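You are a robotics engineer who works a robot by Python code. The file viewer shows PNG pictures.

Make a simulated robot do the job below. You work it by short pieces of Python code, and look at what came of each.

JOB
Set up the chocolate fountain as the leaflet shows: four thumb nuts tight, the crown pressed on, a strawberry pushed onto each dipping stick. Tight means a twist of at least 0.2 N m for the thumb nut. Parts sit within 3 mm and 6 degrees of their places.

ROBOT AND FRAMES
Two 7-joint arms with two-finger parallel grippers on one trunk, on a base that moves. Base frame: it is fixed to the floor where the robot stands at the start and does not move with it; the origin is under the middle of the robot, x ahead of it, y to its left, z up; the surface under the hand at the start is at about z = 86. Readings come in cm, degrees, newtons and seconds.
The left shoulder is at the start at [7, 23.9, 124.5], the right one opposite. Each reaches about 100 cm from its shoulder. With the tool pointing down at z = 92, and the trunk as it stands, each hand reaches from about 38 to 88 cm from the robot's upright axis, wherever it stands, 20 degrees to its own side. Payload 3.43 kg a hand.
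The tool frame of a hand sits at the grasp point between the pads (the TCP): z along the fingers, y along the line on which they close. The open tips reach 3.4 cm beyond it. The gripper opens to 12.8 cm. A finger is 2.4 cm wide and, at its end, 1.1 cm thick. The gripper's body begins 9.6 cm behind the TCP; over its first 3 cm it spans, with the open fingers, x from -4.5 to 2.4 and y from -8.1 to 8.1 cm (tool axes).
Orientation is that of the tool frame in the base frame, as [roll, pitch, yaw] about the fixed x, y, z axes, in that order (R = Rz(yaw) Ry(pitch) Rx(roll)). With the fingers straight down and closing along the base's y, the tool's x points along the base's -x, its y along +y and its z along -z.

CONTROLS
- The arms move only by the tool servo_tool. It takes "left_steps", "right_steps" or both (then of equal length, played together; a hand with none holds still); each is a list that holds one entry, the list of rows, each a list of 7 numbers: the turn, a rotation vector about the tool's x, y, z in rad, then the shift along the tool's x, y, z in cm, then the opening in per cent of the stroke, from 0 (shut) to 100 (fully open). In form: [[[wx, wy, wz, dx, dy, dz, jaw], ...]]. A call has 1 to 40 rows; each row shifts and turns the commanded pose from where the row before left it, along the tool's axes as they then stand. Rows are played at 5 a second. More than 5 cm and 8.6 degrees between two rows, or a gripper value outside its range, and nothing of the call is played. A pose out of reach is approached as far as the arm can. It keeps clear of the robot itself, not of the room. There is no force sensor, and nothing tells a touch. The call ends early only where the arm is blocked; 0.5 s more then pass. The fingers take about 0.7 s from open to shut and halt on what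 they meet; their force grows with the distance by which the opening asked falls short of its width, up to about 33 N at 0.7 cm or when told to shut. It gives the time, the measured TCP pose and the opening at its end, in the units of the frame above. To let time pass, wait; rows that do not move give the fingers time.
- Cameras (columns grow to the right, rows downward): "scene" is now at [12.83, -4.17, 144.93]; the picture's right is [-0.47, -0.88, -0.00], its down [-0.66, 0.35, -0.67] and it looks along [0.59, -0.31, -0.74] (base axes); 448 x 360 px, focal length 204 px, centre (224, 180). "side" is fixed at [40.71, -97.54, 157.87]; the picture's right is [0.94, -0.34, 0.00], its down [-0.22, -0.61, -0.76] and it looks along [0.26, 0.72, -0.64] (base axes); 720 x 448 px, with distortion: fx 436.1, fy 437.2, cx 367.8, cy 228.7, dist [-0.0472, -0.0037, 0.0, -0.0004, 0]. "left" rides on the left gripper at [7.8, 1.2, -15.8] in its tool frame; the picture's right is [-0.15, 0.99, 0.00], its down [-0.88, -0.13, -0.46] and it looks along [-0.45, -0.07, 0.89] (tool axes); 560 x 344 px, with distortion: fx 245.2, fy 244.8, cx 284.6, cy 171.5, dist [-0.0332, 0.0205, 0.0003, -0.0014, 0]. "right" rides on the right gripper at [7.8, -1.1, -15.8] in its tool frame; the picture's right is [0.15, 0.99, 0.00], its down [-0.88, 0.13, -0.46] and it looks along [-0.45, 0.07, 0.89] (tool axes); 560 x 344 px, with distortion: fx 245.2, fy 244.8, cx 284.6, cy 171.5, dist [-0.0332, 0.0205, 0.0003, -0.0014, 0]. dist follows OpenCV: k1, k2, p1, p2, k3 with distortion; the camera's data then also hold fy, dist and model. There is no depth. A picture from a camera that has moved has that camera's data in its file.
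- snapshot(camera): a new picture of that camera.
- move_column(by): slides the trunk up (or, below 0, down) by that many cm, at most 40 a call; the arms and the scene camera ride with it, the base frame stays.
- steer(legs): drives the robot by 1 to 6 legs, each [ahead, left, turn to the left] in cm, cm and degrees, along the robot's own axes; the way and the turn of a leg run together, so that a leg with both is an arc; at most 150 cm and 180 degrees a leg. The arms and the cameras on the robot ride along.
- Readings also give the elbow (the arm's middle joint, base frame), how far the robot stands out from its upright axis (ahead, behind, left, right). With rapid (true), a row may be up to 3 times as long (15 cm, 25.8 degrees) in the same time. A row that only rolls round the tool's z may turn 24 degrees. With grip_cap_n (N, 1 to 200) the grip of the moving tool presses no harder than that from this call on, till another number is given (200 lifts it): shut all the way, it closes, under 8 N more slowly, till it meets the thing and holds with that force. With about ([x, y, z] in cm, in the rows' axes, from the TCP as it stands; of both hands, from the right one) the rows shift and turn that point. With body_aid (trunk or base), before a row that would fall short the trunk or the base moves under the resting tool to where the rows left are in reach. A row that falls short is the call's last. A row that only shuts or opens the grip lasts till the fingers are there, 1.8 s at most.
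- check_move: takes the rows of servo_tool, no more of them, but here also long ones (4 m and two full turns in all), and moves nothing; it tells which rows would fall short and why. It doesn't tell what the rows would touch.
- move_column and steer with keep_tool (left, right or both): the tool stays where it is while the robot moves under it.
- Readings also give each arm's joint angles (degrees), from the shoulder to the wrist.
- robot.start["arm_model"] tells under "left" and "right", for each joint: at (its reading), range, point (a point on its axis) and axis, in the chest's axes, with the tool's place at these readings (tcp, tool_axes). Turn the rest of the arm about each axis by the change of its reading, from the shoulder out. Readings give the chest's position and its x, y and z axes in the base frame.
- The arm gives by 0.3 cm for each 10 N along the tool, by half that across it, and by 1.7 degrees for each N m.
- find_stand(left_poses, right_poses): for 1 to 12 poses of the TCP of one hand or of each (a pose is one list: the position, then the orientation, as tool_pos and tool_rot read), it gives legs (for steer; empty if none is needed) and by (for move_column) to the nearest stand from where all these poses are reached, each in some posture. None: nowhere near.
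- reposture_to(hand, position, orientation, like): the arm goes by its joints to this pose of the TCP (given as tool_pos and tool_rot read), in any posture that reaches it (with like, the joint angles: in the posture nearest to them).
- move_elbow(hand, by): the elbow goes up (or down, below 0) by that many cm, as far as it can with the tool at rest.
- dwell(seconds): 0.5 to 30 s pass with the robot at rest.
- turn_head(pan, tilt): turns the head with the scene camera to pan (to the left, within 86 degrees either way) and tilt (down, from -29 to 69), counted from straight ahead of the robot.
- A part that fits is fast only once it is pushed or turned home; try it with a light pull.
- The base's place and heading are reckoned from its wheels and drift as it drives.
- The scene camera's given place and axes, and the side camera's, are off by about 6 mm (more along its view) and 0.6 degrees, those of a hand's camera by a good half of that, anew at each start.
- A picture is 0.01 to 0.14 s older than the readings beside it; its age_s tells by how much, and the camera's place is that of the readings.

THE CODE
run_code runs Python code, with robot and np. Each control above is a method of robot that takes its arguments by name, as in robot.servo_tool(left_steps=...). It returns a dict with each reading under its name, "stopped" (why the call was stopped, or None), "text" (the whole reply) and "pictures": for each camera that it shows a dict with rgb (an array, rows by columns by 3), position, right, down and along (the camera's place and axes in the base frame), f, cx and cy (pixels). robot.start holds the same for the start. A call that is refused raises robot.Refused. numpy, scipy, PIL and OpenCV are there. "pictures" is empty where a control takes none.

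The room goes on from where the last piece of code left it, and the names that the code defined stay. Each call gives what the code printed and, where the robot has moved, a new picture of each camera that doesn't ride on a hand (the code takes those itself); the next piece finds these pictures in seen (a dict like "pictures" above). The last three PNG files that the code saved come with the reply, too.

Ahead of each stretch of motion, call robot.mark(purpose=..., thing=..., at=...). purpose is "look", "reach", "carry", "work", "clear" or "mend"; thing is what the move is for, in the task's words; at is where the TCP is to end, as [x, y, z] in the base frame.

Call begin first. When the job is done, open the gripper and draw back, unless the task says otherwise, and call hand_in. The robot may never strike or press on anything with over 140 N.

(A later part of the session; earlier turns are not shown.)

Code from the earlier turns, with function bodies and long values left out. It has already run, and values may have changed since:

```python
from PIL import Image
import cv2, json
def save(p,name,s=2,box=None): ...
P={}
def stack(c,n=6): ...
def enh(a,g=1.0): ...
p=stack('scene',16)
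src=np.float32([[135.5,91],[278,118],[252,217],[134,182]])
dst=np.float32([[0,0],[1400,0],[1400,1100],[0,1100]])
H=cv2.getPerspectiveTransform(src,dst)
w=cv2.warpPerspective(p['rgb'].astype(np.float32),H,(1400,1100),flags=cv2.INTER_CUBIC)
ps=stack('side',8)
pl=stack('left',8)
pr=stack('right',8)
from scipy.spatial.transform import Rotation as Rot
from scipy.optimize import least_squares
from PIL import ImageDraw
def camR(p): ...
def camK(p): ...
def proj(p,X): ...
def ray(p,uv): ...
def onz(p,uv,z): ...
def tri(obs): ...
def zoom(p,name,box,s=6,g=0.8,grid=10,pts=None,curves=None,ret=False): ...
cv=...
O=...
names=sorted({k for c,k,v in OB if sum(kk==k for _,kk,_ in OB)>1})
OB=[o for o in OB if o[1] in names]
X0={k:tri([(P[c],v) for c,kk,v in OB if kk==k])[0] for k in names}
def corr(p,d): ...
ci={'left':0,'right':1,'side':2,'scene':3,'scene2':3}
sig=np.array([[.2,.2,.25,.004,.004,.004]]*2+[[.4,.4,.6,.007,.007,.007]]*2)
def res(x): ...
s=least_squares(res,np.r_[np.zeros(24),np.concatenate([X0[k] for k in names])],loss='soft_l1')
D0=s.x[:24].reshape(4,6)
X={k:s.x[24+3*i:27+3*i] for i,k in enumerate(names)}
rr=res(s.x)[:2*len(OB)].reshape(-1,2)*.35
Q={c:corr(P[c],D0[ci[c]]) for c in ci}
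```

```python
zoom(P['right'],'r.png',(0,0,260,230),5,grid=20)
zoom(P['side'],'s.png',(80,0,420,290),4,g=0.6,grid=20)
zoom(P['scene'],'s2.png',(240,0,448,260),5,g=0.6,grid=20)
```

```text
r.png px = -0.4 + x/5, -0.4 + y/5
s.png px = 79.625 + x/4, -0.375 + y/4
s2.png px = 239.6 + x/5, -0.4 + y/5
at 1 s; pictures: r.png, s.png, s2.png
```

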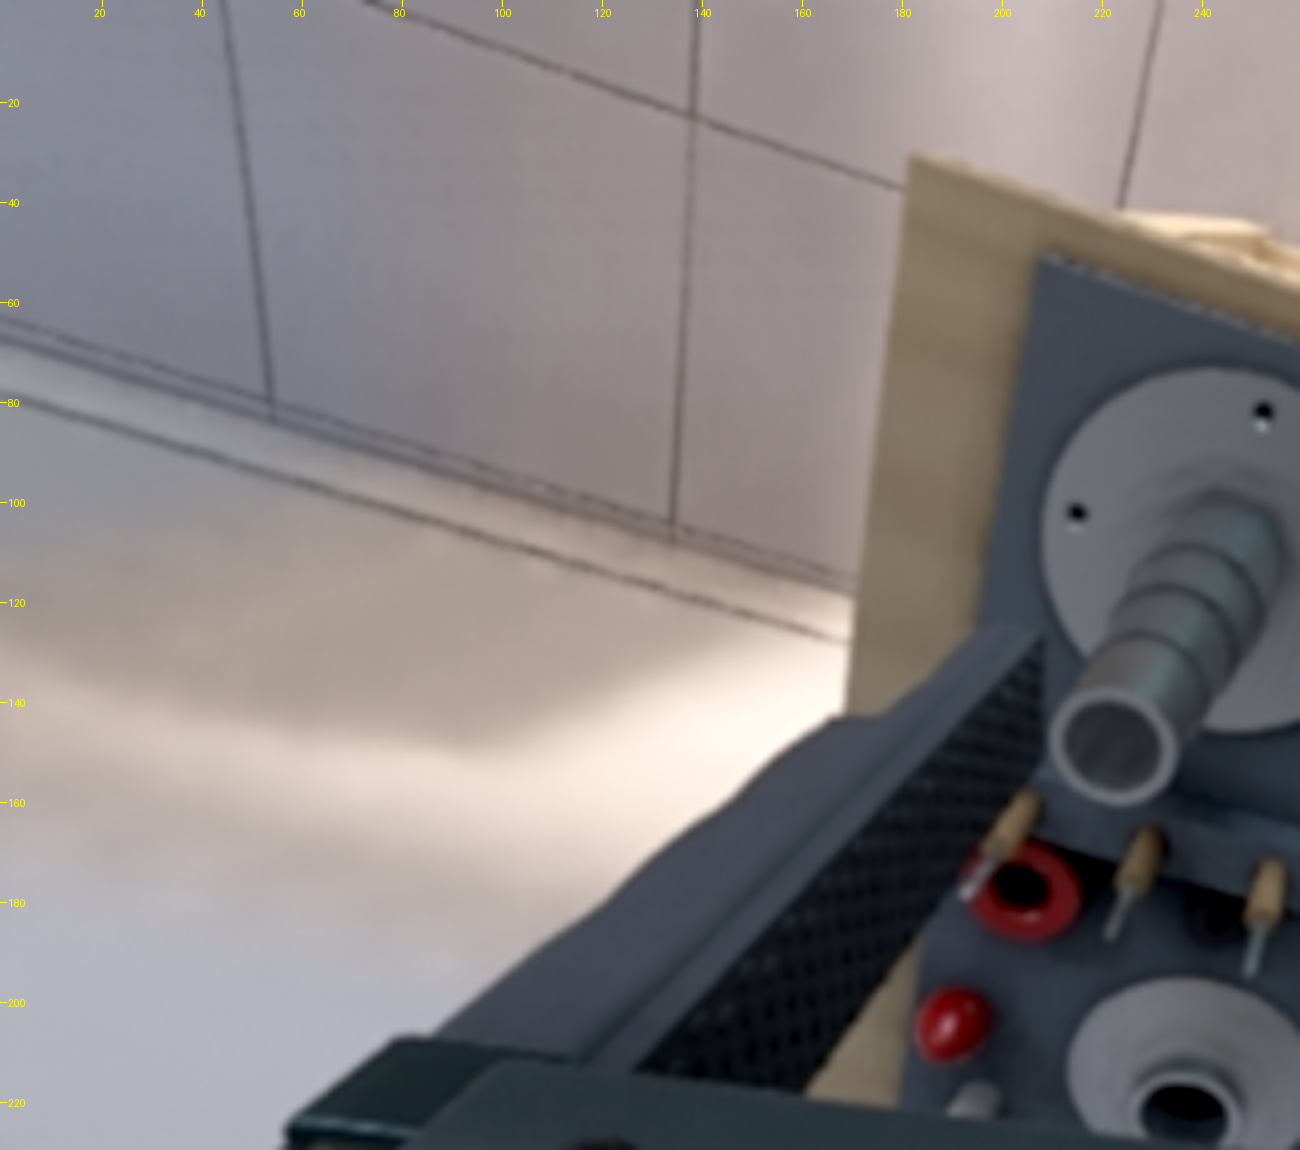

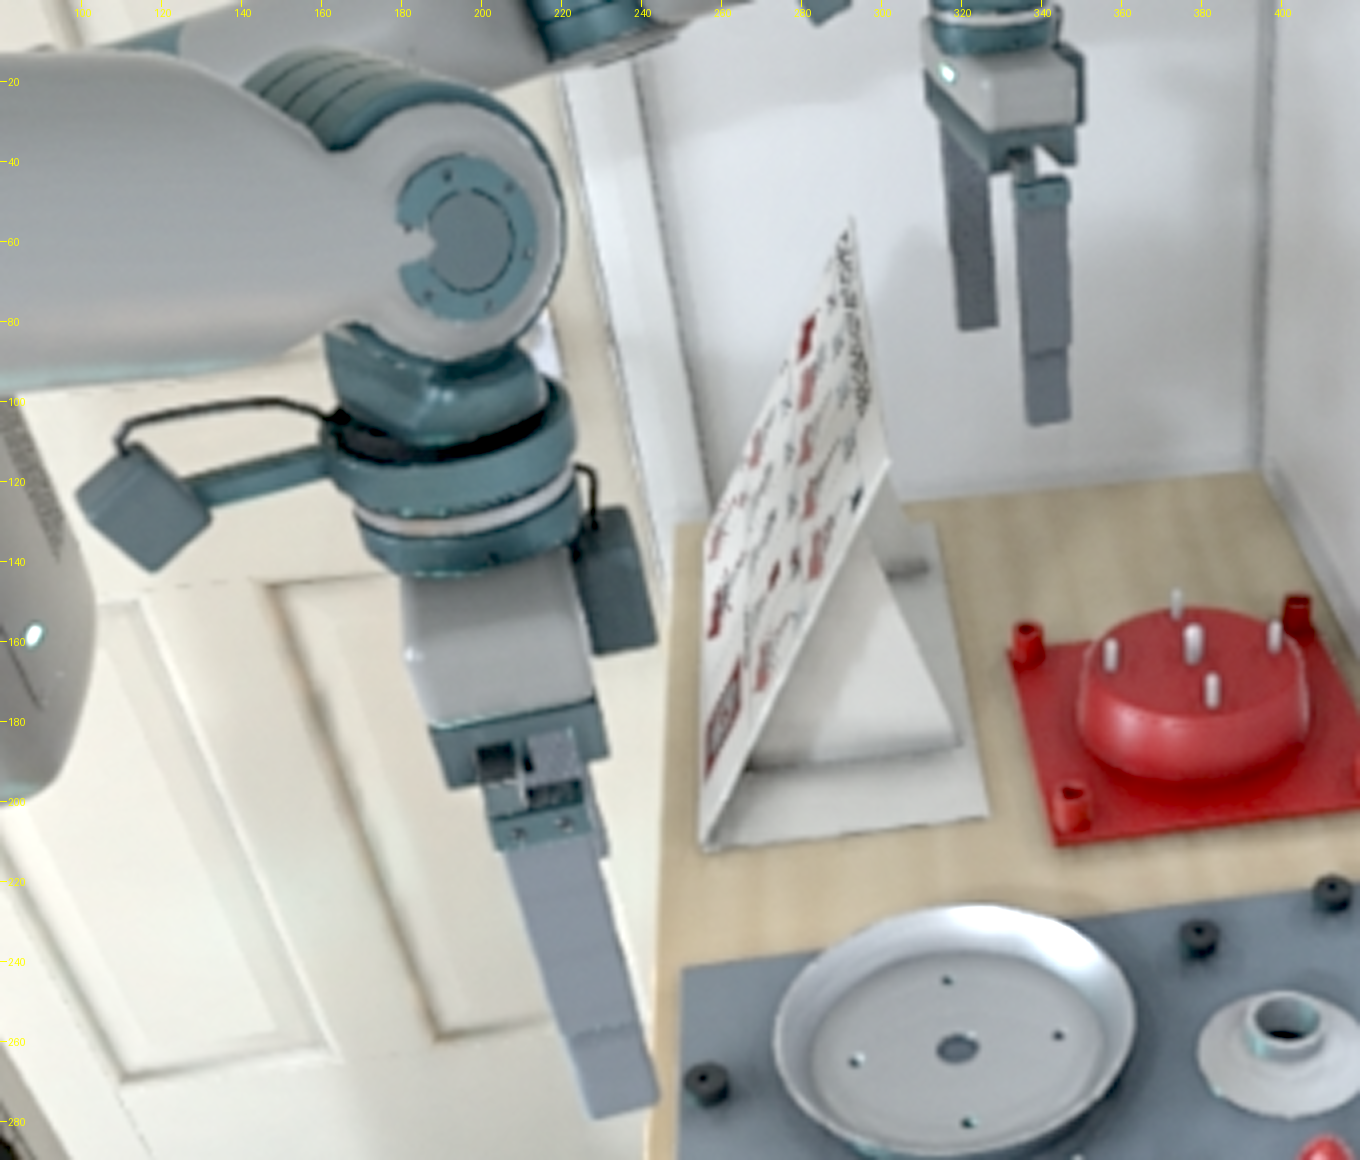

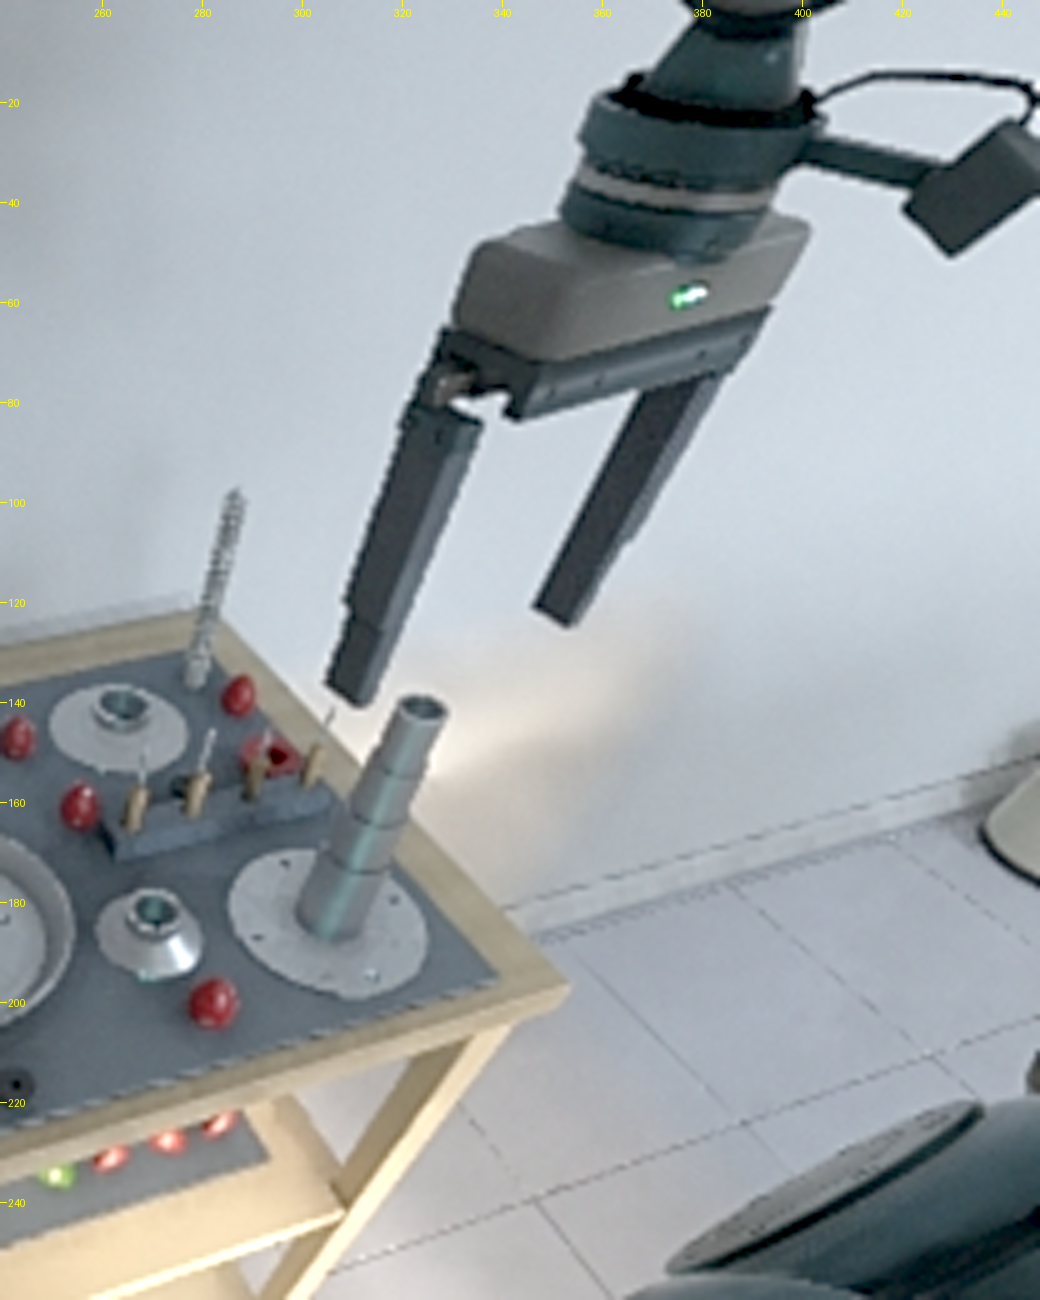

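```python
TH=np.radians(-9.3); EU=np.array([np.cos(TH),np.sin(TH),0]); EV=np.array([-np.sin(TH),np.cos(TH),0]); EZ=np.array([0,0,1.])
C0=np.array([78.87,-0.75,0])
def uvz(X): X=np.atleast_2d(X); return np.stack([(X-C0)@EU,(X-C0)@EV,X[:,2]],1).squeeze()
def W(u,v,z): return C0+u*EU+v*EV+z*EZ
r5=lambda x,y:(-.4+x/5,-.4+y/5); s4=lambda x,y:(79.625+x/4,-.375+y/4); c5=lambda x,y:(239.6+x/5,-.4+y/5)
print('floor junction',uvz(onz(Q['right'],[r5(0,343),r5(400,462),r5(855,597)],0)))
print('floor junction scene',uvz(onz(Q['scene'],[c5(525,935),c5(980,810)],0)))
for z in (7,8,10): print('skirting top',z,uvz(onz(Q['right'],[r5(20,400),r5(845,642)],z)),uvz(onz(Q['scene'],[c5(505,908),c5(1030,755)],z)))
print('table corners',uvz(onz(Q['side'],[s4(1258,470),s4(675,524),(549,414)],86)))
print('wall corner',[uvz(tri([(Q['side'],s4(1263,y)),(dict(Q['side'],position=Q['side']['position']+1),s4(1263,y)+np.array([3,3]))])[0]) for y in ()])
a,e=tri([(Q['side'],s4(889,462)),(Q['scene2'],(278,118)),(Q['left'],(-1/3+822/3,-1/3+153/3))]); print('leaf TR',uvz(a),e)
a,e=tri([(Q['side'],s4(851,214)),(Q['scene2'],(135.5,91))]); print('leaf TL',uvz(a),e)
print('leaf base',uvz(onz(Q['side'],[s4(704,850),s4(989,815),s4(935,523)],86.3)))
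print('robot',uvz(np.array([0,0,0.])))
for k in names: print(k,uvz(X[k]))
# gripper shape: right hand in side picture on plane y_tool=const
def ony(p,uv,y):
    v=ray(p,uv); t=(y-p['position'][1])/v[:,1]; return (p['position']+v*t[:,None])
tcp=np.array([38.02,-46.87,118.64])
for nm,pts,y in [('tip',[s4(588,1118),s4(657,1102)],-7.5),('step',[s4(570,1032),s4(638,1025)],-7.6),('fbase',[s4(500,850),s4(590,838)],-8.1),('rail',[s4(445,788),s4(607,756),s4(432,725),s4(598,700)],-6.5),('body top',[s4(403,650),s4(590,640)],-6.5),('box',[s4(592,655),s4(657,645),s4(628,507)],-1.5),('cam',[s4(153,570),s4(213,518),s4(78,495),s4(140,450)],-2.5),('ring',[s4(322,440),s4(575,420)],0),('wrist',[s4(566,220),s4(470,238)],-3)]:
    print(nm,((ony(Q['side'],pts,tcp[1]+y)-tcp)*[-1,1,-1]).round(1).tolist())
```

```text
floor junction [[  13.57 -188.21    0.  ]
 [  13.44 -151.6     0.  ]
 [  13.39 -103.71    0.  ]]
floor junction scene [[  13.49 -157.52    0.  ]
 [  11.   -269.16    0.  ]]
skirting top 7 [[  15.9  -180.63    7.  ]
 [  15.92 -101.64    7.  ]] [[  16.01 -151.5     7.  ]
 [  16.01 -282.55    7.  ]]
skirting top 8 [[  15.46 -179.64    8.  ]
 [  15.47 -101.27    8.  ]] [[  15.42 -150.5     8.  ]
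 [  15.43 -280.59    8.  ]]
skirting top 10 [[  14.57 -177.66   10.  ]
 [  14.59 -100.52   10.  ]] [[  14.25 -148.49   10.  ]
 [  14.26 -276.67   10.  ]]
table corners [[ 13.95  38.3   86.  ]
 [-37.21  38.63  86.  ]
 [ 14.38 -72.91  86.  ]]
wall corner []
leaf TR [-19.55  -7.34 112.08] [array([ 0.1, -0.6]), array([0. , 0.6]), array([-0.2,  0.4])]
leaf TL [-19.53  34.16 112.07] [array([-0.2,  0.9]), array([-0.3, -1. ])]
leaf base [[-34.38  -7.93  86.3 ]
 [-15.58  -7.85  86.3 ]
 [-15.33  33.6   86.3 ]]
robot [-77.95 -12.01   0.  ]
T [-27.27 -58.27 106.17]
aug [  2.19 -63.19 104.84]
bC [-19.93 -29.98  86.96]
bF [-14.08 -30.04  86.86]
bL [-19.9  -24.21  86.95]
bN [-25.67 -29.96  86.96]
bR [-19.93 -35.78  86.93]
crown [-11.12 -63.01  88.39]
d1 [-15.42 -47.87  96.6 ]
d2 [-15.63 -53.03  96.7 ]
d3 [-15.46 -58.23  96.44]
d4 [-15.47 -63.48  96.36]
kFL [10.25 10.37 89.28]
kFR [ 10.28 -10.28  89.21]
kNL [-10.41  10.09  89.4 ]
kNR [-10.27 -10.33  89.3 ]
mFL [  7.2  -19.39  86.12]
mFR [  7.05 -67.37  86.52]
mNL [-35.68 -19.43  86.19]
mNR [-35.66 -67.26  86.34]
n1 [-33.88 -30.86  88.19]
n2 [ -4.69 -24.08  88.11]
n3 [  4.27 -21.58  88.04]
n4 [-12.08 -54.81  88.18]
pNL [-11.9   11.84  86.63]
pNR [-11.71 -11.91  86.89]
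s1 [-32.12 -45.87  88.06]
s2 [-11.59 -45.45  87.94]
s3 [ -2.11 -43.78  87.97]
s4 [ -2.87 -65.03  87.87]
sC [ 0.02 -0.03 94.21]
sF [ 5.72 -0.02 93.74]
sL [-0.04  5.88 93.67]
sN [-5.75  0.03 93.68]
sR [ 0.02 -5.84 93.89]
tF [-21.49 -58.4   87.  ]
tL [-27.23 -52.55  86.95]
tN [-33.1  -58.26  86.96]
tR [-27.35 -64.11  86.88]
tierL [ -2.25 -53.7   89.33]
tierM [ -1.82 -33.65  89.4 ]
tierS [-24.43 -45.23  89.39]
tip [[1.3, -7.5, 3.3], [-1.0, -7.5, 3.4]]
step [[1.0, -7.6, -0.6], [-1.0, -7.6, -0.2]]
fbase [[1.3, -8.1, -8.3], [-1.2, -8.1, -8.0]]
rail [[2.4, -6.5, -9.6], [-2.1, -6.5, -9.6], [2.2, -6.5, -11.7], [-2.3, -6.5, -11.5]]
body top [[2.3, -6.5, -14.1], [-2.4, -6.5, -13.4]]
box [[-2.3, -1.5, -10.0], [-4.3, -1.5, -9.9], [-4.3, -1.5, -14.6]]
cam [[8.3, -2.5, -15.7], [6.4, -2.5, -16.8], [9.3, -2.5, -18.1], [7.5, -2.5, -19.0]]
ring [[3.4, 0.0, -17.4], [-3.4, 0.0, -16.8]]
wrist [[-4.3, -3.0, -23.4], [-1.9, -3.0, -23.3]]
at 1 s; pictures: none, as the robot has not moved
```

```python
import time
from scipy.ndimage import map_coordinates, gaussian_filter
def circ(c,r,n=72,ax=None,a=None):
    if a is None: a=np.linspace(0,2*np.pi,n,endpoint=False)
    e1,e2=np.array([1.,0,0]),np.array([0,1.,0])
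    if ax is not None:
        ax=np.array(ax,float)/np.linalg.norm(ax); e1=e1-ax*(e1@ax); e1/=np.linalg.norm(e1); e2=np.cross(ax,e1)
    return np.array(c,float)+r*(np.cos(a)[:,None]*e1+np.sin(a)[:,None]*e2)
def edges(p,uv,nrm,w=2.5,pol=0,ch=None,thr=3):
    # strongest edge along nrm; pol=+1: brighter inside (nrm points outward)
    img=p['rgb'].astype(float); t=np.arange(-w,w+.01,.125)
    S=uv[:,None,:]+t[None,:,None]*nrm[:,None,:]
    def samp(S): return np.stack([map_coordinates(img[...,k],[S[...,1],S[...,0]],order=3,mode='nearest') for k in range(3)],-1)
    g=(samp(S-0.5*nrm[:,None,:])-samp(S+0.5*nrm[:,None,:]))
    if ch is not None: g=g@np.array(ch,float); g=g*pol if pol else abs(g)
    elif pol: g=g.mean(-1)*pol
    else: g=np.linalg.norm(g,axis=-1)/1.7
    i=g.argmax(1); gm=g.max(1); Hh,Wd=img.shape[:2]
    ok=(i>0)&(i<len(t)-1)&(gm>thr)&(uv[:,0]>2)&(uv[:,0]<Wd-3)&(uv[:,1]>2)&(uv[:,1]<Hh-3)
    return uv+t[i][:,None]*nrm,ok,gm
def cpts(p,c,r,a,ax=None):
    uv=proj(p,circ(c,r,a=a,ax=ax)); tg=proj(p,circ(c,r,a=a+.01,ax=ax))-uv; n=np.c_[tg[:,1],-tg[:,0]]; n/=np.linalg.norm(n,axis=1,keepdims=True)
    n*=np.sign(((uv-proj(p,c))*n).sum(1))[:,None]; return uv,n
def fitc(views,c,r,free=(1,1,1,1),pol=0,ch=None,w=(3,2,1.5),n=72,mask=None,thr=3,ax=None,full=False):
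    x=np.r_[c,r].astype(float); fr=np.array(free,bool); a0=np.linspace(0,2*np.pi,n,endpoint=False)
    for ww in w:
        E=[]
        for vi,p in enumerate(views):
            uv,nr=cpts(p,x[:3],x[3],a0,ax); e,ok,gm=edges(p,uv,nr,ww,pol,ch,thr)
            if mask is not None: ok&=mask(p,a0,uv,x)
            E.append((p,a0[ok],e[ok],nr[ok]))
        def f(y):
            z=x.copy(); z[fr]=y
            return np.concatenate([((proj(p,circ(z[:3],z[3],a=a,ax=ax))-e)*nr).sum(1) for p,a,e,nr in E if len(a)])
        s=least_squares(f,x[fr],loss='cauchy',f_scale=.25); x[fr]=s.x
    rr=f(x[fr])
    if full: return x,E,rr
    return x,(len(rr),int((abs(rr)<.4).sum()),round(float(np.median(abs(rr))),2))
V=[Q[c] for c in ['side','left','right','scene','scene2']]
G={}
def go(nm,c,r,vs=V,**k):
    x,i=fitc(vs,c,r,**k); G[nm]=x; print(nm,x,uvz(x[:3]),i)
go('bowlrim',[54.36,-27.1,89.6],10.0,pol=1)
go('flange',[42.5,-53.9,86.95],7.3,vs=[Q['side'],Q['right'],Q['scene']],pol=1)
go('Ttop',X['T'],1.65,vs=[Q['side'],Q['right'],Q['scene']],pol=1)
go('Tin',X['T'],1.3,vs=[Q['side'],Q['right'],Q['scene']],pol=-1)
for k,r,ri in [('tierL',5.2,2.0),('tierM',4.3,1.7),('tierS',3.6,1.5)]:
    go(k+'skirt',[*X[k][:2],86.6],r,pol=1); go(k+'in',X[k],ri,pol=-1,w=(2,1.5,1))
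go('crown',X['crown'],2.2,vs=[Q['side'],Q['right']],pol=1,ch=[1,-1,0])
go('crownin',X['crown'],1.2,vs=[Q['side'],Q['right']],pol=-1,ch=[1,-1,0])
go('basetop',[78.87,-.75,91.6],7.2,vs=[Q['side'],Q['left']])
cs=[circ(x[:3],x[3],60) for x in G.values()]
zoom(Q['side'],'s.png',(240,140,510,430),4,curves=[proj(Q['side'],c) for c in cs])
zoom(Q['left'],'l.png',(0,0,400,210),3.5,curves=[proj(Q['left'],c) for c in cs])
```

```text
bowlrim [ 54.39 -27.16  89.11  10.02] [-19.89 -30.02  89.11] (328, 290, 0.13)
flange [ 42.51 -53.9   86.94   7.01] [-27.29 -58.33  86.94] (196, 187, 0.13)
Ttop [ 42.56 -53.87 106.08   1.57] [-27.25 -58.29 106.08] (166, 121, 0.22)
Tin [ 42.56 -53.88 106.08   1.21] [-27.24 -58.3  106.08] (210, 173, 0.13)
tierLskirt [ 68.09 -53.42  86.75   6.01] [ -2.12 -53.72  86.75] (340, 327, 0.13)
tierLin [ 68.1  -53.42  89.37   2.11] [ -2.12 -53.72  89.37] (343, 307, 0.13)
tierMskirt [ 71.74 -33.74  86.74   4.91] [ -1.71 -33.71  86.74] (324, 296, 0.13)
tierMin [ 71.74 -33.73  89.35   1.81] [ -1.71 -33.7   89.35] (295, 268, 0.14)
tierSskirt [ 47.45 -41.5   86.75   3.82] [-24.42 -45.29  86.75] (293, 266, 0.13)
tierSin [ 47.49 -41.5   89.37   1.56] [-24.39 -45.29  89.37] (334, 314, 0.13)
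crown [ 57.62 -61.28  88.29   2.46] [-11.19 -63.17  88.29] (119, 107, 0.12)
crownin [ 57.73 -61.3   87.86   1.08] [-11.08 -63.17  87.86] (136, 90, 0.25)
basetop [79.08 -0.87 91.66  7.31] [ 0.23 -0.08 91.66] (120, 75, 0.35)
s.png px = 239.625 + x/4, 139.625 + y/4
l.png px = -0.357143 + x/3.5, -0.357143 + y/3.5
at 1 s; pictures: s.png, l.png
```

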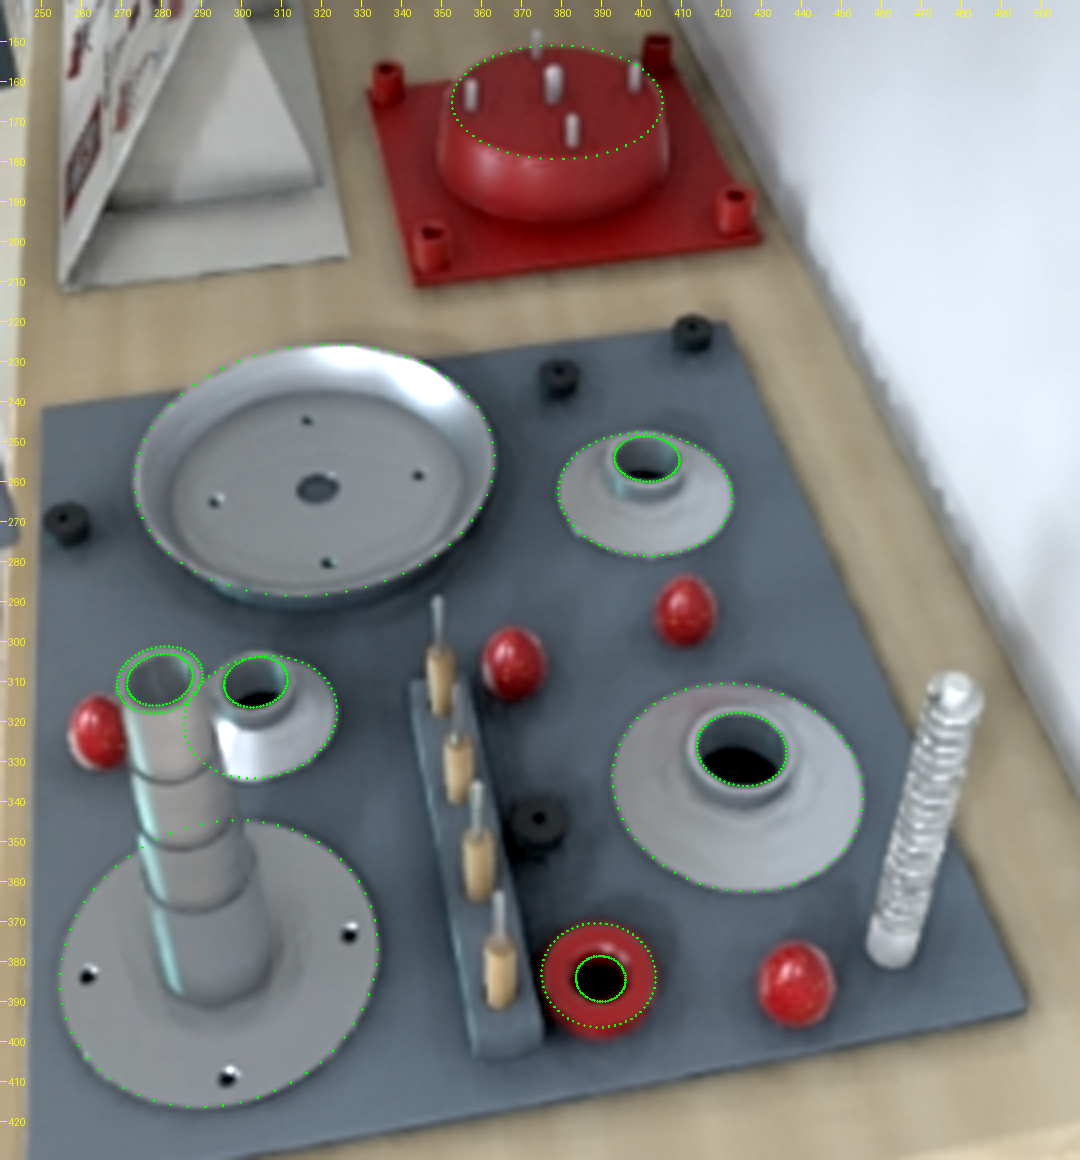

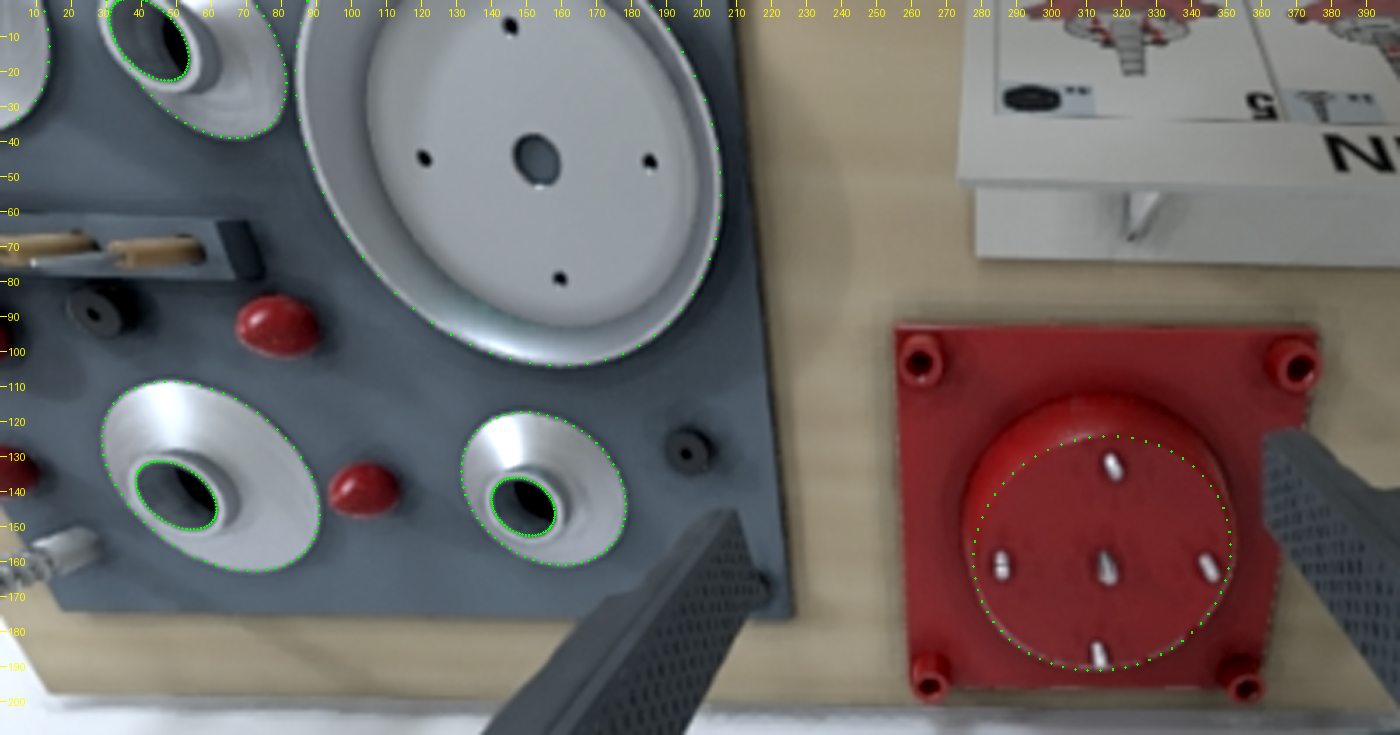

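```python
AM=robot.start['arm_model']
def rodr(a,t):
    K=np.array([[0,-a[2],a[1]],[a[2],0,-a[0]],[-a[1],a[0],0]]); return np.eye(3)+np.sin(t)*K+(1-np.cos(t))*K@K
ARM={h:dict(at=np.array(AM[h]['at']),rng=np.array(AM[h]['range']),pt=np.array(AM[h]['point']),ax=np.array([np.array(a)/np.linalg.norm(a) for a in AM[h]['axis']]),tcp=np.array(AM[h]['tcp']),R=Rot.from_matrix(np.array(AM[h]['tool_axes']).T).as_matrix()) for h in AM}
def fk(h,q):
    A=ARM[h]; R=np.eye(3); t=np.zeros(3); pts=[];axs=[]
    for i in range(7):
        pts.append(R@A['pt'][i]+t); axs.append(R@A['ax'][i])
        Ri=rodr(A['ax'][i],np.radians(q[i]-A['at'][i])); t=t+R@(A['pt'][i]-Ri@A['pt'][i]); R=R@Ri
    return R@A['tcp']+t,R@A['R'],np.array(pts),np.array(axs)
for q in ([0,0,0,0,0,0,0],[90,0,0,0,0,0,0],[0,0,0,90,0,0,0],[0,0,0,0,0,90,0]):
    p,R,pts,axs=fk('right',q); print(q,p,'\n',R.round(2).T.tolist(),'\n',pts.round(1).tolist(),'\n',axs.round(2).tolist())
for z in (15,20,25,30): print(z,onz(Q['right'],[(370,56.5),(425,64),(487,17),(342.5,10)],z)[:,:2].round(1).tolist())
print(tri([(Q['right'],(425,64)),(Q['side'],(238,358))]),tri([(Q['right'],(370,56.5)),(Q['side'],(235,392))]))
for z in (15,20,25,30): print(z,onz(Q['scene2'],[(211,300),(253,307),(280,350),(175,329)],z)[:,:2].round(1).tolist())
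```

```text
[0, 0, 0, 0, 0, 0, 0] [  6.92 -23.89 -99.98] 
 [[-1.0, -0.0, -0.0], [-0.0, 1.0, -0.0], [0.0, -0.0, -1.0]] 
 [[6.6, -16.1, 0.1], [6.6, -23.7, 0.1], [6.6, -23.7, -12.7], [10.0, -23.8, -42.7], [6.8, -23.8, -53.5], [6.8, -23.9, -76.4], [6.9, -23.9, -81.9]] 
 [[0.0, -1.0, 0.0], [-1.0, -0.0, -0.0], [0.0, -0.0, -1.0], [0.0, -1.0, 0.0], [0.0, -0.0, -1.0], [0.0, -1.0, 0.0], [0.0, -0.0, -1.0]]
[90, 0, 0, 0, 0, 0, 0] [106.66 -23.69   0.45] 
 [[0.0, -0.0, -1.0], [0.0, 1.0, -0.0], [1.0, -0.0, 0.0]] 
 [[6.6, -16.1, 0.1], [6.6, -23.7, 0.1], [19.4, -23.7, 0.2], [49.4, -23.7, 3.5], [60.2, -23.7, 0.3], [83.1, -23.7, 0.4], [88.6, -23.7, 0.4]] 
 [[0.0, -1.0, 0.0], [0.0, -0.0, -1.0], [1.0, -0.0, 0.0], [-0.0, -1.0, 0.0], [1.0, -0.0, 0.0], [-0.0, -1.0, 0.0], [1.0, -0.0, 0.0]]
[0, 0, 0, 90, 0, 0, 0] [ 67.25 -23.77 -45.77] 
 [[0.0, -0.0, -1.0], [-0.0, 1.0, -0.0], [1.0, 0.0, 0.0]] 
 [[6.6, -16.1, 0.1], [6.6, -23.7, 0.1], [6.6, -23.7, -12.7], [10.0, -23.8, -42.7], [20.8, -23.8, -45.9], [43.7, -23.8, -45.9], [49.2, -23.8, -45.8]] 
 [[0.0, -1.0, 0.0], [-1.0, -0.0, -0.0], [0.0, -0.0, -1.0], [0.0, -1.0, 0.0], [1.0, 0.0, 0.0], [0.0, -1.0, 0.0], [1.0, 0.0, 0.0]]
[0, 0, 0, 0, 0, 90, 0] [ 30.43 -23.84 -76.29] 
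 [[0.0, -0.0, -1.0], [-0.0, 1.0, -0.0], [1.0, 0.0, 0.0]] 
 [[6.6, -16.1, 0.1], [6.6, -23.7, 0.1], [6.6, -23.7, -12.7], [10.0, -23.8, -42.7], [6.8, -23.8, -53.5], [6.8, -23.9, -76.4], [12.3, -23.8, -76.4]] 
 [[0.0, -1.0, 0.0], [-1.0, -0.0, -0.0], [0.0, -0.0, -1.0], [0.0, -1.0, 0.0], [0.0, -0.0, -1.0], [0.0, -1.0, 0.0], [1.0, 0.0, 0.0]]
15 [[28.0, -9.7], [27.0, 15.9], [6.0, 34.2], [12.9, -26.3]]
20 [[28.1, -11.3], [27.2, 13.2], [7.0, 30.8], [13.6, -27.2]]
25 [[28.2, -12.9], [27.3, 10.6], [8.0, 27.3], [14.3, -28.1]]
30 [[28.3, -14.5], [27.4, 7.9], [9.0, 23.9], [15.1, -29.0]]
(array([ 23.81,  36.28, -25.26]), [array([-0.4, -4.2]), array([ 4.1, -3.4])]) (array([ 26.34, -14.06,  26.32]), [array([-0.3, -5.4]), array([ 5.5, -3.9])])
15 [[27.6, 10.8], [28.3, -12.1], [12.8, -26.4], [12.0, 26.2]]
20 [[27.1, 10.4], [27.7, -11.5], [12.8, -25.4], [12.1, 25.2]]
25 [[26.6, 10.1], [27.2, -11.0], [12.9, -24.3], [12.1, 24.2]]
30 [[26.0, 9.7], [26.6, -10.5], [12.9, -23.2], [12.2, 23.2]]
at 1 s; pictures: none, as the robot has not moved
```

```python
def Rx(a): return rodr([1,0,0],np.radians(a))
def Ry(a): return rodr([0,1,0],np.radians(a))
def Rz(a): return rodr([0,0,1],np.radians(a))
def TR(al,be=0,ga=0):  # table-frame orientation: camera heading al, lean toward camera be, lean toward tool +y ga
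    return Rz(al)@np.diag([1.,-1,-1])@Ry(-be)@Rx(ga)
SH=np.array([6.57,-23.7,.1]); E0=np.array([3.4,0,-42.8]); W0=np.array([.25,0,-76.5]); RT0=np.diag([-1.,1,-1]); LW=23.55
RNG=ARM['right']['rng']
PS=np.radians(np.arange(0,360,5))
def ik_all(p,R):
    # chest frame; returns q (n,7), elbow (n,3)
    w=p-LW*R[:,2]; d=w-SH; L=np.linalg.norm(d); f=W0-E0; a,b=np.linalg.norm(E0),np.linalg.norm(f)
    c=(L*L-a*a-b*b)/(2*a*b)
    if abs(c)>=1: return np.zeros((0,7)),np.zeros((0,3))
    q4=np.degrees(np.arccos(c)+np.arctan2(E0[0],-E0[2])-np.arctan2(f[0],-f[2]))
    d0=E0+Ry(-q4)@f; R0=Rot.align_vectors([d],[d0])[0]
    Rs=Rot.from_rotvec(PS[:,None]*d/L)*R0; el=SH+Rs.apply(E0)
    e=-Rs.as_euler('YXZ',degrees=True)
    Rw=(Rs*Rot.from_matrix(Ry(-q4))).inv()*Rot.from_matrix(R@RT0.T); g=-Rw.as_euler('ZYZ',degrees=True)
    wr=lambda x:(x+180)%360-180
    out=[];els=[]
    for ee in (e,np.c_[e[:,0]+180,180-e[:,1],e[:,2]+180]):
        for gg in (g,np.c_[g[:,0]+180,-g[:,1],g[:,2]+180]):
            out.append(np.c_[wr(ee),np.full(len(e),q4),wr(gg)]); els.append(el)
    q=np.concatenate(out); el=np.concatenate(els); ok=((q>RNG[:,0])&(q<RNG[:,1])).all(1)
    return q[ok],el[ok]
q,el=ik_all(np.array(AM['right']['tcp']),ARM['right']['R']); i=np.abs(q-ARM['right']['at']).sum(1).argmin(); print(q[i],el[i])
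def box(lo,hi,st=1.0):
    g=[np.linspace(a,b,max(2,int(np.ceil((b-a)/st))+1)) for a,b in zip(lo,hi)]; M=np.stack(np.meshgrid(*g,indexing='ij'),-1).reshape(-1,3)
    return M[((abs(M-lo)<1e-6)|(abs(M-hi)<1e-6)).any(1)]
def hand_pts(gap,fingers=True):
    g=gap/2; L=[box([-2.4,-max(6.7,g+1.7),-14.4],[2.4,max(6.7,g+1.7),-9.6]),box([-4.5,-2.5,-14.8],[-2.4,2.5,-9.8]),box([6.2,-3.4,-19.6],[9.7,1.2,-15.5]),box([3,-2.2,-18],[6.2,1,-16.4])]
    for z in np.arange(-19,-14,1.): L.append(circ([0,0,z],3.6,24))
    for z,rr in ((-21,3.7),(-23.5,4.5),(-26,3.5)): L.append(circ([0,0,z],rr,24))
    if fingers:
        for s in (1,-1):
            L.append(box([-1.2,g,-.4],[1.2,g+1.1,3.4],.6)*[1,s,1]); L.append(box([-1.3,g,-9.6],[1.3,g+1.7,-.4],.8)*[1,s,1])
    return np.concatenate(L)
def sd_cyl(Pn,c,r,z0,z1):
    a=np.hypot(Pn[...,0]-c[0],Pn[...,1]-c[1])-r; b=np.maximum(z0-Pn[...,2],Pn[...,2]-z1)
    return np.where((a>0)&(b>0),np.hypot(a,b),np.maximum(a,b))
def sd_box(Pn,lo,hi):
    d=np.maximum(np.array(lo)-Pn,Pn-np.array(hi)); return np.linalg.norm(np.maximum(d,0),axis=-1)+np.minimum(d.max(-1),0)
def sd_leaf(Pn):
    a=np.array([-34.4,86.3]);b=np.array([-19.4,112.1]); t=(b-a)/np.linalg.norm(b-a); n=np.array([t[1],-t[0]]); q=Pn[...,[0,2]]-a
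    return np.minimum(sd_box(np.stack([q@t,q@n,Pn[...,1]],-1),[0,-.3,-7.8],[np.linalg.norm(b-a),.5,34.5]),sd_box(Pn,[-28,-7.8,86],[-17.5,34.5,101]))
def sd_room(Pn): return np.minimum.reduce([15-Pn[...,0],39-Pn[...,1],sd_leaf(Pn)])
def tower_sd(Pn,c,z0): return np.minimum.reduce([sd_cyl(Pn,c,r,z0,z0+h) for r,h in ((2.4,7.5),(2.1,11.3),(1.8,15),(1.5,19.7))])
def sd_tray(Pn,skip=()):
    L=[sd_box(Pn,[-17.3,-66,86],[-13.6,-45.3,89.8]),sd_box(Pn,[-16.2,-64.2,86],[-14.8,-47.2,96.6])]
    if 'tower' not in skip: L.append(tower_sd(Pn,(-27.3,-58.3),86.5))
    if 'auger' not in skip: L.append(sd_cyl(Pn,(2.2,-63.2),1.2,86,105))
    return np.minimum.reduce(L)
def sd_ftn(Pn,lev):
    L=[sd_cyl(Pn,(0,0),10,86,94.3)]
    if lev>=1: L.append(tower_sd(Pn,(0,0),92.05))
    if lev>=2: L+= [sd_cyl(Pn,(0,0),6,97,100),sd_cyl(Pn,(0,0),4.9,100,104),sd_cyl(Pn,(0,0),3.8,104,108),sd_cyl(Pn,(0,0),2.5,108,113)]
    return np.minimum.reduce(L)
def evalpose(st,p,R,sd,full=False):
    Rc=Rz(st[2]); c=np.array([st[0],st[1],st[3]])
    q,el=ik_all(Rc.T@(p-c),Rc.T@R)
    if not len(q): return -99 if not full else None
    w=p-LW*R[:,2]; elw=el@Rc.T+c; t=np.linspace(.12,1,12)
    Pn=w+(elw-w)[:,None,:]*t[None,:,None]; cl=(sd(Pn)-(4.2+2*t)).min(1)
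    jm=np.minimum(q-RNG[:,0],RNG[:,1]-q); jm[:,3]=np.minimum(q[:,3]-18,jm[:,3]); jm=jm.min(1)
    body=np.hypot(el[:,0],el[:,1])-24
    sc=np.minimum.reduce([cl*3,jm,body*3])
    i=sc.argmax()
    return (sc[i],q[i].round(),cl[i].round(1),elw[i].round()) if full else sc[i]
room=sd_room; f1=lambda Pn:np.minimum(sd_room(Pn),sd_ftn(Pn,1)); f2=lambda Pn:np.minimum(sd_room(Pn),sd_ftn(Pn,2)); tr=lambda Pn:np.minimum(sd_room(Pn),sd_tray(Pn))
def tipP(u,v,z,R): return np.array([u,v,z])-3.4*R[:,2],R
TASK={
'bowl pick':[(tipP(-28.6,-30,87.9,TR(90*s,0,-40*s)),tr) for s in(1,-1)],
'bowl put':[(tipP(0,-8.7,93,TR(90+90*s,0,-40*s)),room) for s in(1,-1)],
'auger':[(tipP(2.2,-63.2,102,TR(a)),tr) for a in (90,135,180,-90)],
'tower':[(tipP(-27.3,-58.3,102,TR(a)),tr) for a in (90,135,180,-90)],
'tower hi':[(tipP(0,0,127,TR(a)),room) for a in (90,135,180)],
'n1':[(tipP(-33.9,-30.9,87,TR(a)),tr) for a in (0,90,180)],
's1':[(tipP(-32.1,-45.9,87,TR(a)),tr) for a in (0,90,180)],
'tierS':[(tipP(-24.4,-45.3,88,TR(a)),tr) for a in (0,90,180)],
'nutN':[(tipP(-5.8,0,93,TR(a,-5)),f1) for a in (0,)],
'nutR':[(tipP(0,-5.8,93,TR(a,-5)),f1) for a in (90,)],
'nutF':[(tipP(5.8,0,93,TR(a,-5)),f1) for a in (180,)],
'nutL':[(tipP(0,5.8,93,TR(a,-5)),f1) for a in (-90,)],
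'kFL':[(tipP(10.3,10.3,91,TR(a,15)),f2) for a in (180,210)],
'kFR':[(tipP(10.3,-10.3,91,TR(a,15)),f2) for a in (180,)],
'kNL':[(tipP(-10.3,10.3,91,TR(a,0)),f2) for a in (90,0)],
}
import itertools
resu=[]
t0=time.time()
for v,hd,z in itertools.product((-30,-20,-10,0,10),(0,15,30,45),(130,140)):
    st=(-71,v,hd,z); sc={k:max(evalpose(st,p,R,sd) for (p,R),sd in L) for k,L in TASK.items()}
    resu.append((min(sc.values()),st,sc))
resu.sort(key=lambda x:-x[0])
for m,st,sc in resu[:14]: print(round(m,1),st,{k:round(v) for k,v in sc.items()})
print(time.time()-t0)
```

```text
[   8.5   124.97   -3.5   124.81  -57.76   75.7  -153.03] [  6.32 -58.89  24.7 ]
8.2 (-71, 0, 45, 140) {'bowl pick': 9, 'bowl put': 43, 'auger': 25, 'tower': 39, 'tower hi': 30, 'n1': 8, 's1': 27, 'tierS': 32, 'nutN': 25, 'nutR': 29, 'nutF': 17, 'nutL': 20, 'kFL': 16, 'kFR': 24, 'kNL': 22}
6.9 (-71, 0, 15, 140) {'bowl pick': 7, 'bowl put': 43, 'auger': 19, 'tower': 34, 'tower hi': 31, 'n1': 11, 's1': 24, 'tierS': 31, 'nutN': 26, 'nutR': 29, 'nutF': 16, 'nutL': 20, 'kFL': 11, 'kFR': 23, 'kNL': 21}
6.5 (-71, 0, 30, 140) {'bowl pick': 7, 'bowl put': 42, 'auger': 28, 'tower': 34, 'tower hi': 28, 'n1': 7, 's1': 23, 'tierS': 30, 'nutN': 25, 'nutR': 29, 'nutF': 15, 'nutL': 19, 'kFL': 12, 'kFR': 24, 'kNL': 23}
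3.7 (-71, -20, 30, 140) {'bowl pick': 4, 'bowl put': 41, 'auger': 36, 'tower': 7, 'tower hi': 29, 'n1': 4, 's1': 7, 'tierS': 14, 'nutN': 25, 'nutR': 29, 'nutF': 16, 'nutL': 18, 'kFL': 5, 'kFR': 24, 'kNL': 21}
2.5 (-71, -10, 30, 140) {'bowl pick': 3, 'bowl put': 42, 'auger': 37, 'tower': 19, 'tower hi': 29, 'n1': 3, 's1': 13, 'tierS': 20, 'nutN': 25, 'nutR': 29, 'nutF': 15, 'nutL': 19, 'kFL': 11, 'kFR': 24, 'kNL': 22}
1.1 (-71, -10, 45, 140) {'bowl pick': 3, 'bowl put': 42, 'auger': 36, 'tower': 23, 'tower hi': 24, 'n1': 1, 's1': 15, 'tierS': 20, 'nutN': 24, 'nutR': 29, 'nutF': 17, 'nutL': 19, 'kFL': 12, 'kFR': 25, 'kNL': 22}
-99 (-71, -30, 0, 130) {'bowl pick': 10, 'bowl put': 23, 'auger': 35, 'tower': 11, 'tower hi': -99, 'n1': 18, 's1': 10, 'tierS': 22, 'nutN': -99, 'nutR': -99, 'nutF': -99, 'nutL': -99, 'kFL': -99, 'kFR': -99, 'kNL': -99}
-99 (-71, -30, 0, 140) {'bowl pick': 21, 'bowl put': 17, 'auger': 36, 'tower': 14, 'tower hi': -99, 'n1': 27, 's1': 20, 'tierS': 26, 'nutN': -99, 'nutR': -99, 'nutF': -99, 'nutL': -99, 'kFL': -99, 'kFR': -99, 'kNL': -99}
-99 (-71, -30, 15, 130) {'bowl pick': 3, 'bowl put': 39, 'auger': 32, 'tower': 2, 'tower hi': -99, 'n1': 8, 's1': 1, 'tierS': 12, 'nutN': 14, 'nutR': 22, 'nutF': -99, 'nutL': -99, 'kFL': -99, 'kFR': 15, 'kNL': -99}
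-99 (-71, -30, 15, 140) {'bowl pick': 16, 'bowl put': 40, 'auger': 35, 'tower': 5, 'tower hi': -99, 'n1': 18, 's1': 11, 'tierS': 21, 'nutN': 10, 'nutR': 14, 'nutF': -99, 'nutL': -99, 'kFL': -99, 'kFR': -99, 'kNL': -99}
-99 (-71, -30, 30, 130) {'bowl pick': -99, 'bowl put': 39, 'auger': 35, 'tower': -99, 'tower hi': 15, 'n1': -99, 's1': -99, 'tierS': 3, 'nutN': 25, 'nutR': 29, 'nutF': -99, 'nutL': -99, 'kFL': -99, 'kFR': 24, 'kNL': 18}
-99 (-71, -30, 30, 140) {'bowl pick': 10, 'bowl put': 40, 'auger': 35, 'tower': -99, 'tower hi': 27, 'n1': 9, 's1': 5, 'tierS': 13, 'nutN': 25, 'nutR': 29, 'nutF': -99, 'nutL': -99, 'kFL': -99, 'kFR': 24, 'kNL': 15}
-99 (-71, -30, 45, 130) {'bowl pick': -99, 'bowl put': 38, 'auger': 36, 'tower': -99, 'tower hi': 23, 'n1': -99, 's1': -99, 'tierS': -99, 'nutN': 24, 'nutR': 29, 'nutF': 15, 'nutL': 17, 'kFL': 8, 'kFR': 25, 'kNL': 21}
-99 (-71, -30, 45, 140) {'bowl pick': 5, 'bowl put': 40, 'auger': 35, 'tower': -99, 'tower hi': 29, 'n1': 2, 's1': 1, 'tierS': 8, 'nutN': 24, 'nutR': 29, 'nutF': 17, 'nutL': 18, 'kFL': 4, 'kFR': 25, 'kNL': 21}
3.534294843673706
at 1 s; pictures: none, as the robot has not moved
```

```python
def bowlpose(c,az,s,z,rad=8.75,ga=40):
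    R=TR(az-90*s,0,-ga*s); return tipP(c[0]+rad*np.cos(np.radians(az)),c[1]+rad*np.sin(np.radians(az)),z,R)
HP=hand_pts(1.5,False)
for st in [(-71,-2,38,140),(-71,0,30,140),(-71,1,40,135),(-71,1,40,144)]:
    print(st)
    for az in (180,200,215,230,250,270):
        for s in (1,-1):
            p,R=bowlpose((-19.9,-30),az,s,87.9); e=evalpose(st,p,R,tr,True)
            out=f'{az} {s} hand clr {tr(HP@R.T+p).min():.1f} '+(f'{e[0]:.0f} {e[1]} {e[3]}' if e else 'none')
            for d in (0,90):
                p,R=bowlpose((0,0),az+d,s,93); e=evalpose(st,p,R,room,True); out+=f' | put+{d} clr {room(HP@R.T+p).min():.1f} '+(f'{e[0]:.0f}' if e else 'none')
            print(out)
```

```text
(-71, -2, 38, 140)
180 1 hand clr 17.4 6 [-58.  -1.  30. 138.   9. -46. 114.] [-78. -39. 115.] | put+0 clr -2.3 9 | put+90 clr 10.5 42
180 -1 hand clr 19.1 6 [-58.  -1.  30. 138.   9. -46. -66.] [-78. -39. 115.] | put+0 clr -2.3 9 | put+90 clr 5.3 42
200 1 hand clr 17.5 14 [-51.  -7.  52. 130.  54. -54.  59.] [-78. -34. 111.] | put+0 clr -2.3 9 | put+90 clr 1.7 17
200 -1 hand clr 13.0 14 [ -51.   -7.   52.  130.   54.  -54. -121.] [-78. -34. 111.] | put+0 clr -2.3 9 | put+90 clr -2.5 17
215 1 hand clr 12.4 20 [-45.  -3.  63. 122.  69. -68.  37.] [-74. -35. 109.] | put+0 clr -0.4 15 | put+90 clr -4.1 -1
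215 -1 hand clr 7.5 20 [ -45.   -3.   63.  122.   69.  -68. -143.] [-74. -35. 109.] | put+0 clr 0.5 15 | put+90 clr -7.0 -1
230 1 hand clr 6.9 26 [-38.   3.  70. 113.  74. -85.  21.] [-68. -36. 106.] | put+0 clr 1.4 22 | put+90 clr -9.2 -16
230 -1 hand clr 1.9 26 [ -38.    3.   70.  113. -106.   85.   21.] [-68. -36. 106.] | put+0 clr 4.2 22 | put+90 clr -10.0 -16
250 1 hand clr -0.2 8 [ 137.   82.  118.  101. -108.  -52. -105.] [-22. -48. 141.] | put+0 clr 8.8 35 | put+90 clr -13.8 none
250 -1 hand clr -0.2 8 [ 137.   82.  118.  101. -108.  -52.   75.] [-22. -48. 141.] | put+0 clr 10.2 35 | put+90 clr -13.8 none
270 1 hand clr -0.2 13 [ 140.   82.  124.   89. -137.  -50.  -90.] [-22. -48. 141.] | put+0 clr 10.5 42 | put+90 clr -15.3 none
270 -1 hand clr 1.3 13 [ 140.   82.  124.   89. -137.  -50.   90.] [-22. -48. 141.] | put+0 clr 5.3 42 | put+90 clr -15.3 none
(-71, 0, 30, 140)
180 1 hand clr 17.4 6 [-53.   4.  28. 138.  12. -51. 110.] [-79. -37. 112.] | put+0 clr -2.3 10 | put+90 clr 10.5 42
180 -1 hand clr 19.1 6 [-53.   4.  28. 138.  12. -51. -70.] [-79. -37. 112.] | put+0 clr -2.3 10 | put+90 clr 5.3 42
200 1 hand clr 17.5 14 [-52.   5.  43. 130.  50. -51.  66.] [-78. -38. 112.] | put+0 clr -2.3 9 | put+90 clr 1.7 17
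200 -1 hand clr 13.0 14 [ -52.    5.   43.  130.   50.  -51. -114.] [-78. -38. 112.] | put+0 clr -2.3 9 | put+90 clr -2.5 17
215 1 hand clr 12.4 22 [-43.   5.  56. 122.  67. -69.  39.] [-74. -36. 108.] | put+0 clr -0.4 19 | put+90 clr -4.1 -1
215 -1 hand clr 7.5 22 [ -43.    5.   56.  122.   67.  -69. -141.] [-74. -36. 108.] | put+0 clr 0.5 19 | put+90 clr -7.0 -1
230 1 hand clr 6.9 30 [-36.  10.  62. 113.  73. -84.  23.] [-68. -38. 105.] | put+0 clr 1.4 25 | put+90 clr -9.2 none
230 -1 hand clr 1.9 30 [ -36.   10.   62.  113. -107.   84.   23.] [-68. -38. 105.] | put+0 clr 4.2 25 | put+90 clr -10.0 none
250 1 hand clr -0.2 8 [ 127.   78.  136.  100. -115.  -45.  -98.] [-26. -51. 142.] | put+0 clr 8.8 39 | put+90 clr -13.8 none
250 -1 hand clr -0.2 8 [ 127.   78.  136.  100. -115.  -45.   82.] [-26. -51. 142.] | put+0 clr 10.2 39 | put+90 clr -13.8 none
270 1 hand clr -0.2 14 [  67.   38.  133.   87.  -82. -101. -105.] [-14. -27. 125.] | put+0 clr 10.5 42 | put+90 clr -15.3 none
270 -1 hand clr 1.3 14 [  67.   38.  133.   87.  -82. -101.   75.] [-14. -27. 125.] | put+0 clr 5.3 42 | put+90 clr -15.3 none
(-71, 1, 40, 135)
180 1 hand clr 17.4 1 [-63.  -2.  40. 143.  21. -48. 111.] [-79. -37. 113.] | put+0 clr -2.3 7 | put+90 clr 10.5 42
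180 -1 hand clr 19.1 1 [-63.  -2.  40. 143.  21. -48. -69.] [-79. -37. 113.] | put+0 clr -2.3 7 | put+90 clr 5.3 42
200 1 hand clr 17.5 11 [-54.  -7.  62. 133.  62. -59.  59.] [-78. -33. 108.] | put+0 clr -2.3 5 | put+90 clr 1.7 17
200 -1 hand clr 13.0 11 [ -54.   -7.   62.  133.   62.  -59. -121.] [-78. -33. 108.] | put+0 clr -2.3 5 | put+90 clr -2.5 17
215 1 hand clr 12.4 20 [ 113.   81.  125.  124.  -74.  -77. -114.] [-20. -43. 135.] | put+0 clr -0.4 9 | put+90 clr -4.1 -1
215 -1 hand clr 7.5 20 [113.  81. 125. 124. -74. -77.  66.] [-20. -43. 135.] | put+0 clr 0.5 9 | put+90 clr -7.0 -1
230 1 hand clr 6.9 25 [-41.   5.  78. 114.  80. -89.  23.] [-67. -36. 103.] | put+0 clr 1.4 17 | put+90 clr -9.2 -16
230 -1 hand clr 1.9 25 [ -41.    5.   78.  114. -100.   89.   23.] [-67. -36. 103.] | put+0 clr 4.2 17 | put+90 clr -10.0 -16
250 1 hand clr -0.2 8 [  20.  104. -120.  101. -123.  -49.  -95.] [-27. -48. 142.] | put+0 clr 8.8 31 | put+90 clr -13.8 none
250 -1 hand clr -0.2 8 [  20.  104. -120.  101. -123.  -49.   85.] [-27. -48. 142.] | put+0 clr 10.2 31 | put+90 clr -13.8 none
270 1 hand clr -0.2 15 [ 111.   72.  129.   89. -118.  -70. -102.] [-16. -38. 137.] | put+0 clr 10.5 42 | put+90 clr -15.3 none
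270 -1 hand clr 1.3 15 [ 111.   72.  129.   89. -118.  -70.   78.] [-16. -38. 137.] | put+0 clr 5.3 42 | put+90 clr -15.3 none
(-71, 1, 40, 144)
180 1 hand clr 17.4 15 [  18.   74. -125.  129.  -37.  -92. -114.] [-23. -42. 130.] | put+0 clr -2.3 11 | put+90 clr 10.5 43
180 -1 hand clr 19.1 15 [  18.   74. -125.  129.  -37.  -92.   66.] [-23. -42. 130.] | put+0 clr -2.3 11 | put+90 clr 5.3 43
200 1 hand clr 17.5 24 [  -4.   82. -106.  120.  -58.  -75. -119.] [-25. -46. 135.] | put+0 clr -2.3 10 | put+90 clr 1.7 17
200 -1 hand clr 13.0 24 [  -4.   82. -106.  120.  -58.  -75.   61.] [-25. -46. 135.] | put+0 clr -2.3 10 | put+90 clr -2.5 17
215 1 hand clr 12.4 28 [ 142.   94.  109.  112.  -74.  -64. -117.] [-26. -47. 139.] | put+0 clr -0.4 20 | put+90 clr -4.1 -1
215 -1 hand clr 7.5 28 [142.  94. 109. 112. -74. -64.  63.] [-26. -47. 139.] | put+0 clr 0.5 20 | put+90 clr -7.0 -1
230 1 hand clr 6.9 27 [-38.   4.  72. 103.  76. -82.  12.] [-66. -34. 110.] | put+0 clr 1.4 27 | put+90 clr -9.2 none
230 -1 hand clr 1.9 27 [ -38.    4.   72.  103. -104.   82.   12.] [-66. -34. 110.] | put+0 clr 4.2 27 | put+90 clr -10.0 none
250 1 hand clr -0.2 7 [ -23.   13.   82.   90.   65. -108.   -8.] [-55. -33. 106.] | put+0 clr 8.8 41 | put+90 clr -13.8 none
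250 -1 hand clr -0.2 7 [ -23.   13.   82.   90. -115.  108.   -8.] [-55. -33. 106.] | put+0 clr 10.2 41 | put+90 clr -13.8 none
270 1 hand clr -0.2 5 [  45.   44.  142.   78.  -70. -109. -102.] [-16. -25. 122.] | put+0 clr 10.5 43 | put+90 clr -15.3 none
270 -1 hand clr 1.3 5 [  45.   44.  142.   78.  -70. -109.   78.] [-16. -25. 122.] | put+0 clr 5.3 43 | put+90 clr -15.3 none
at 1 s; pictures: none, as the robot has not moved
```

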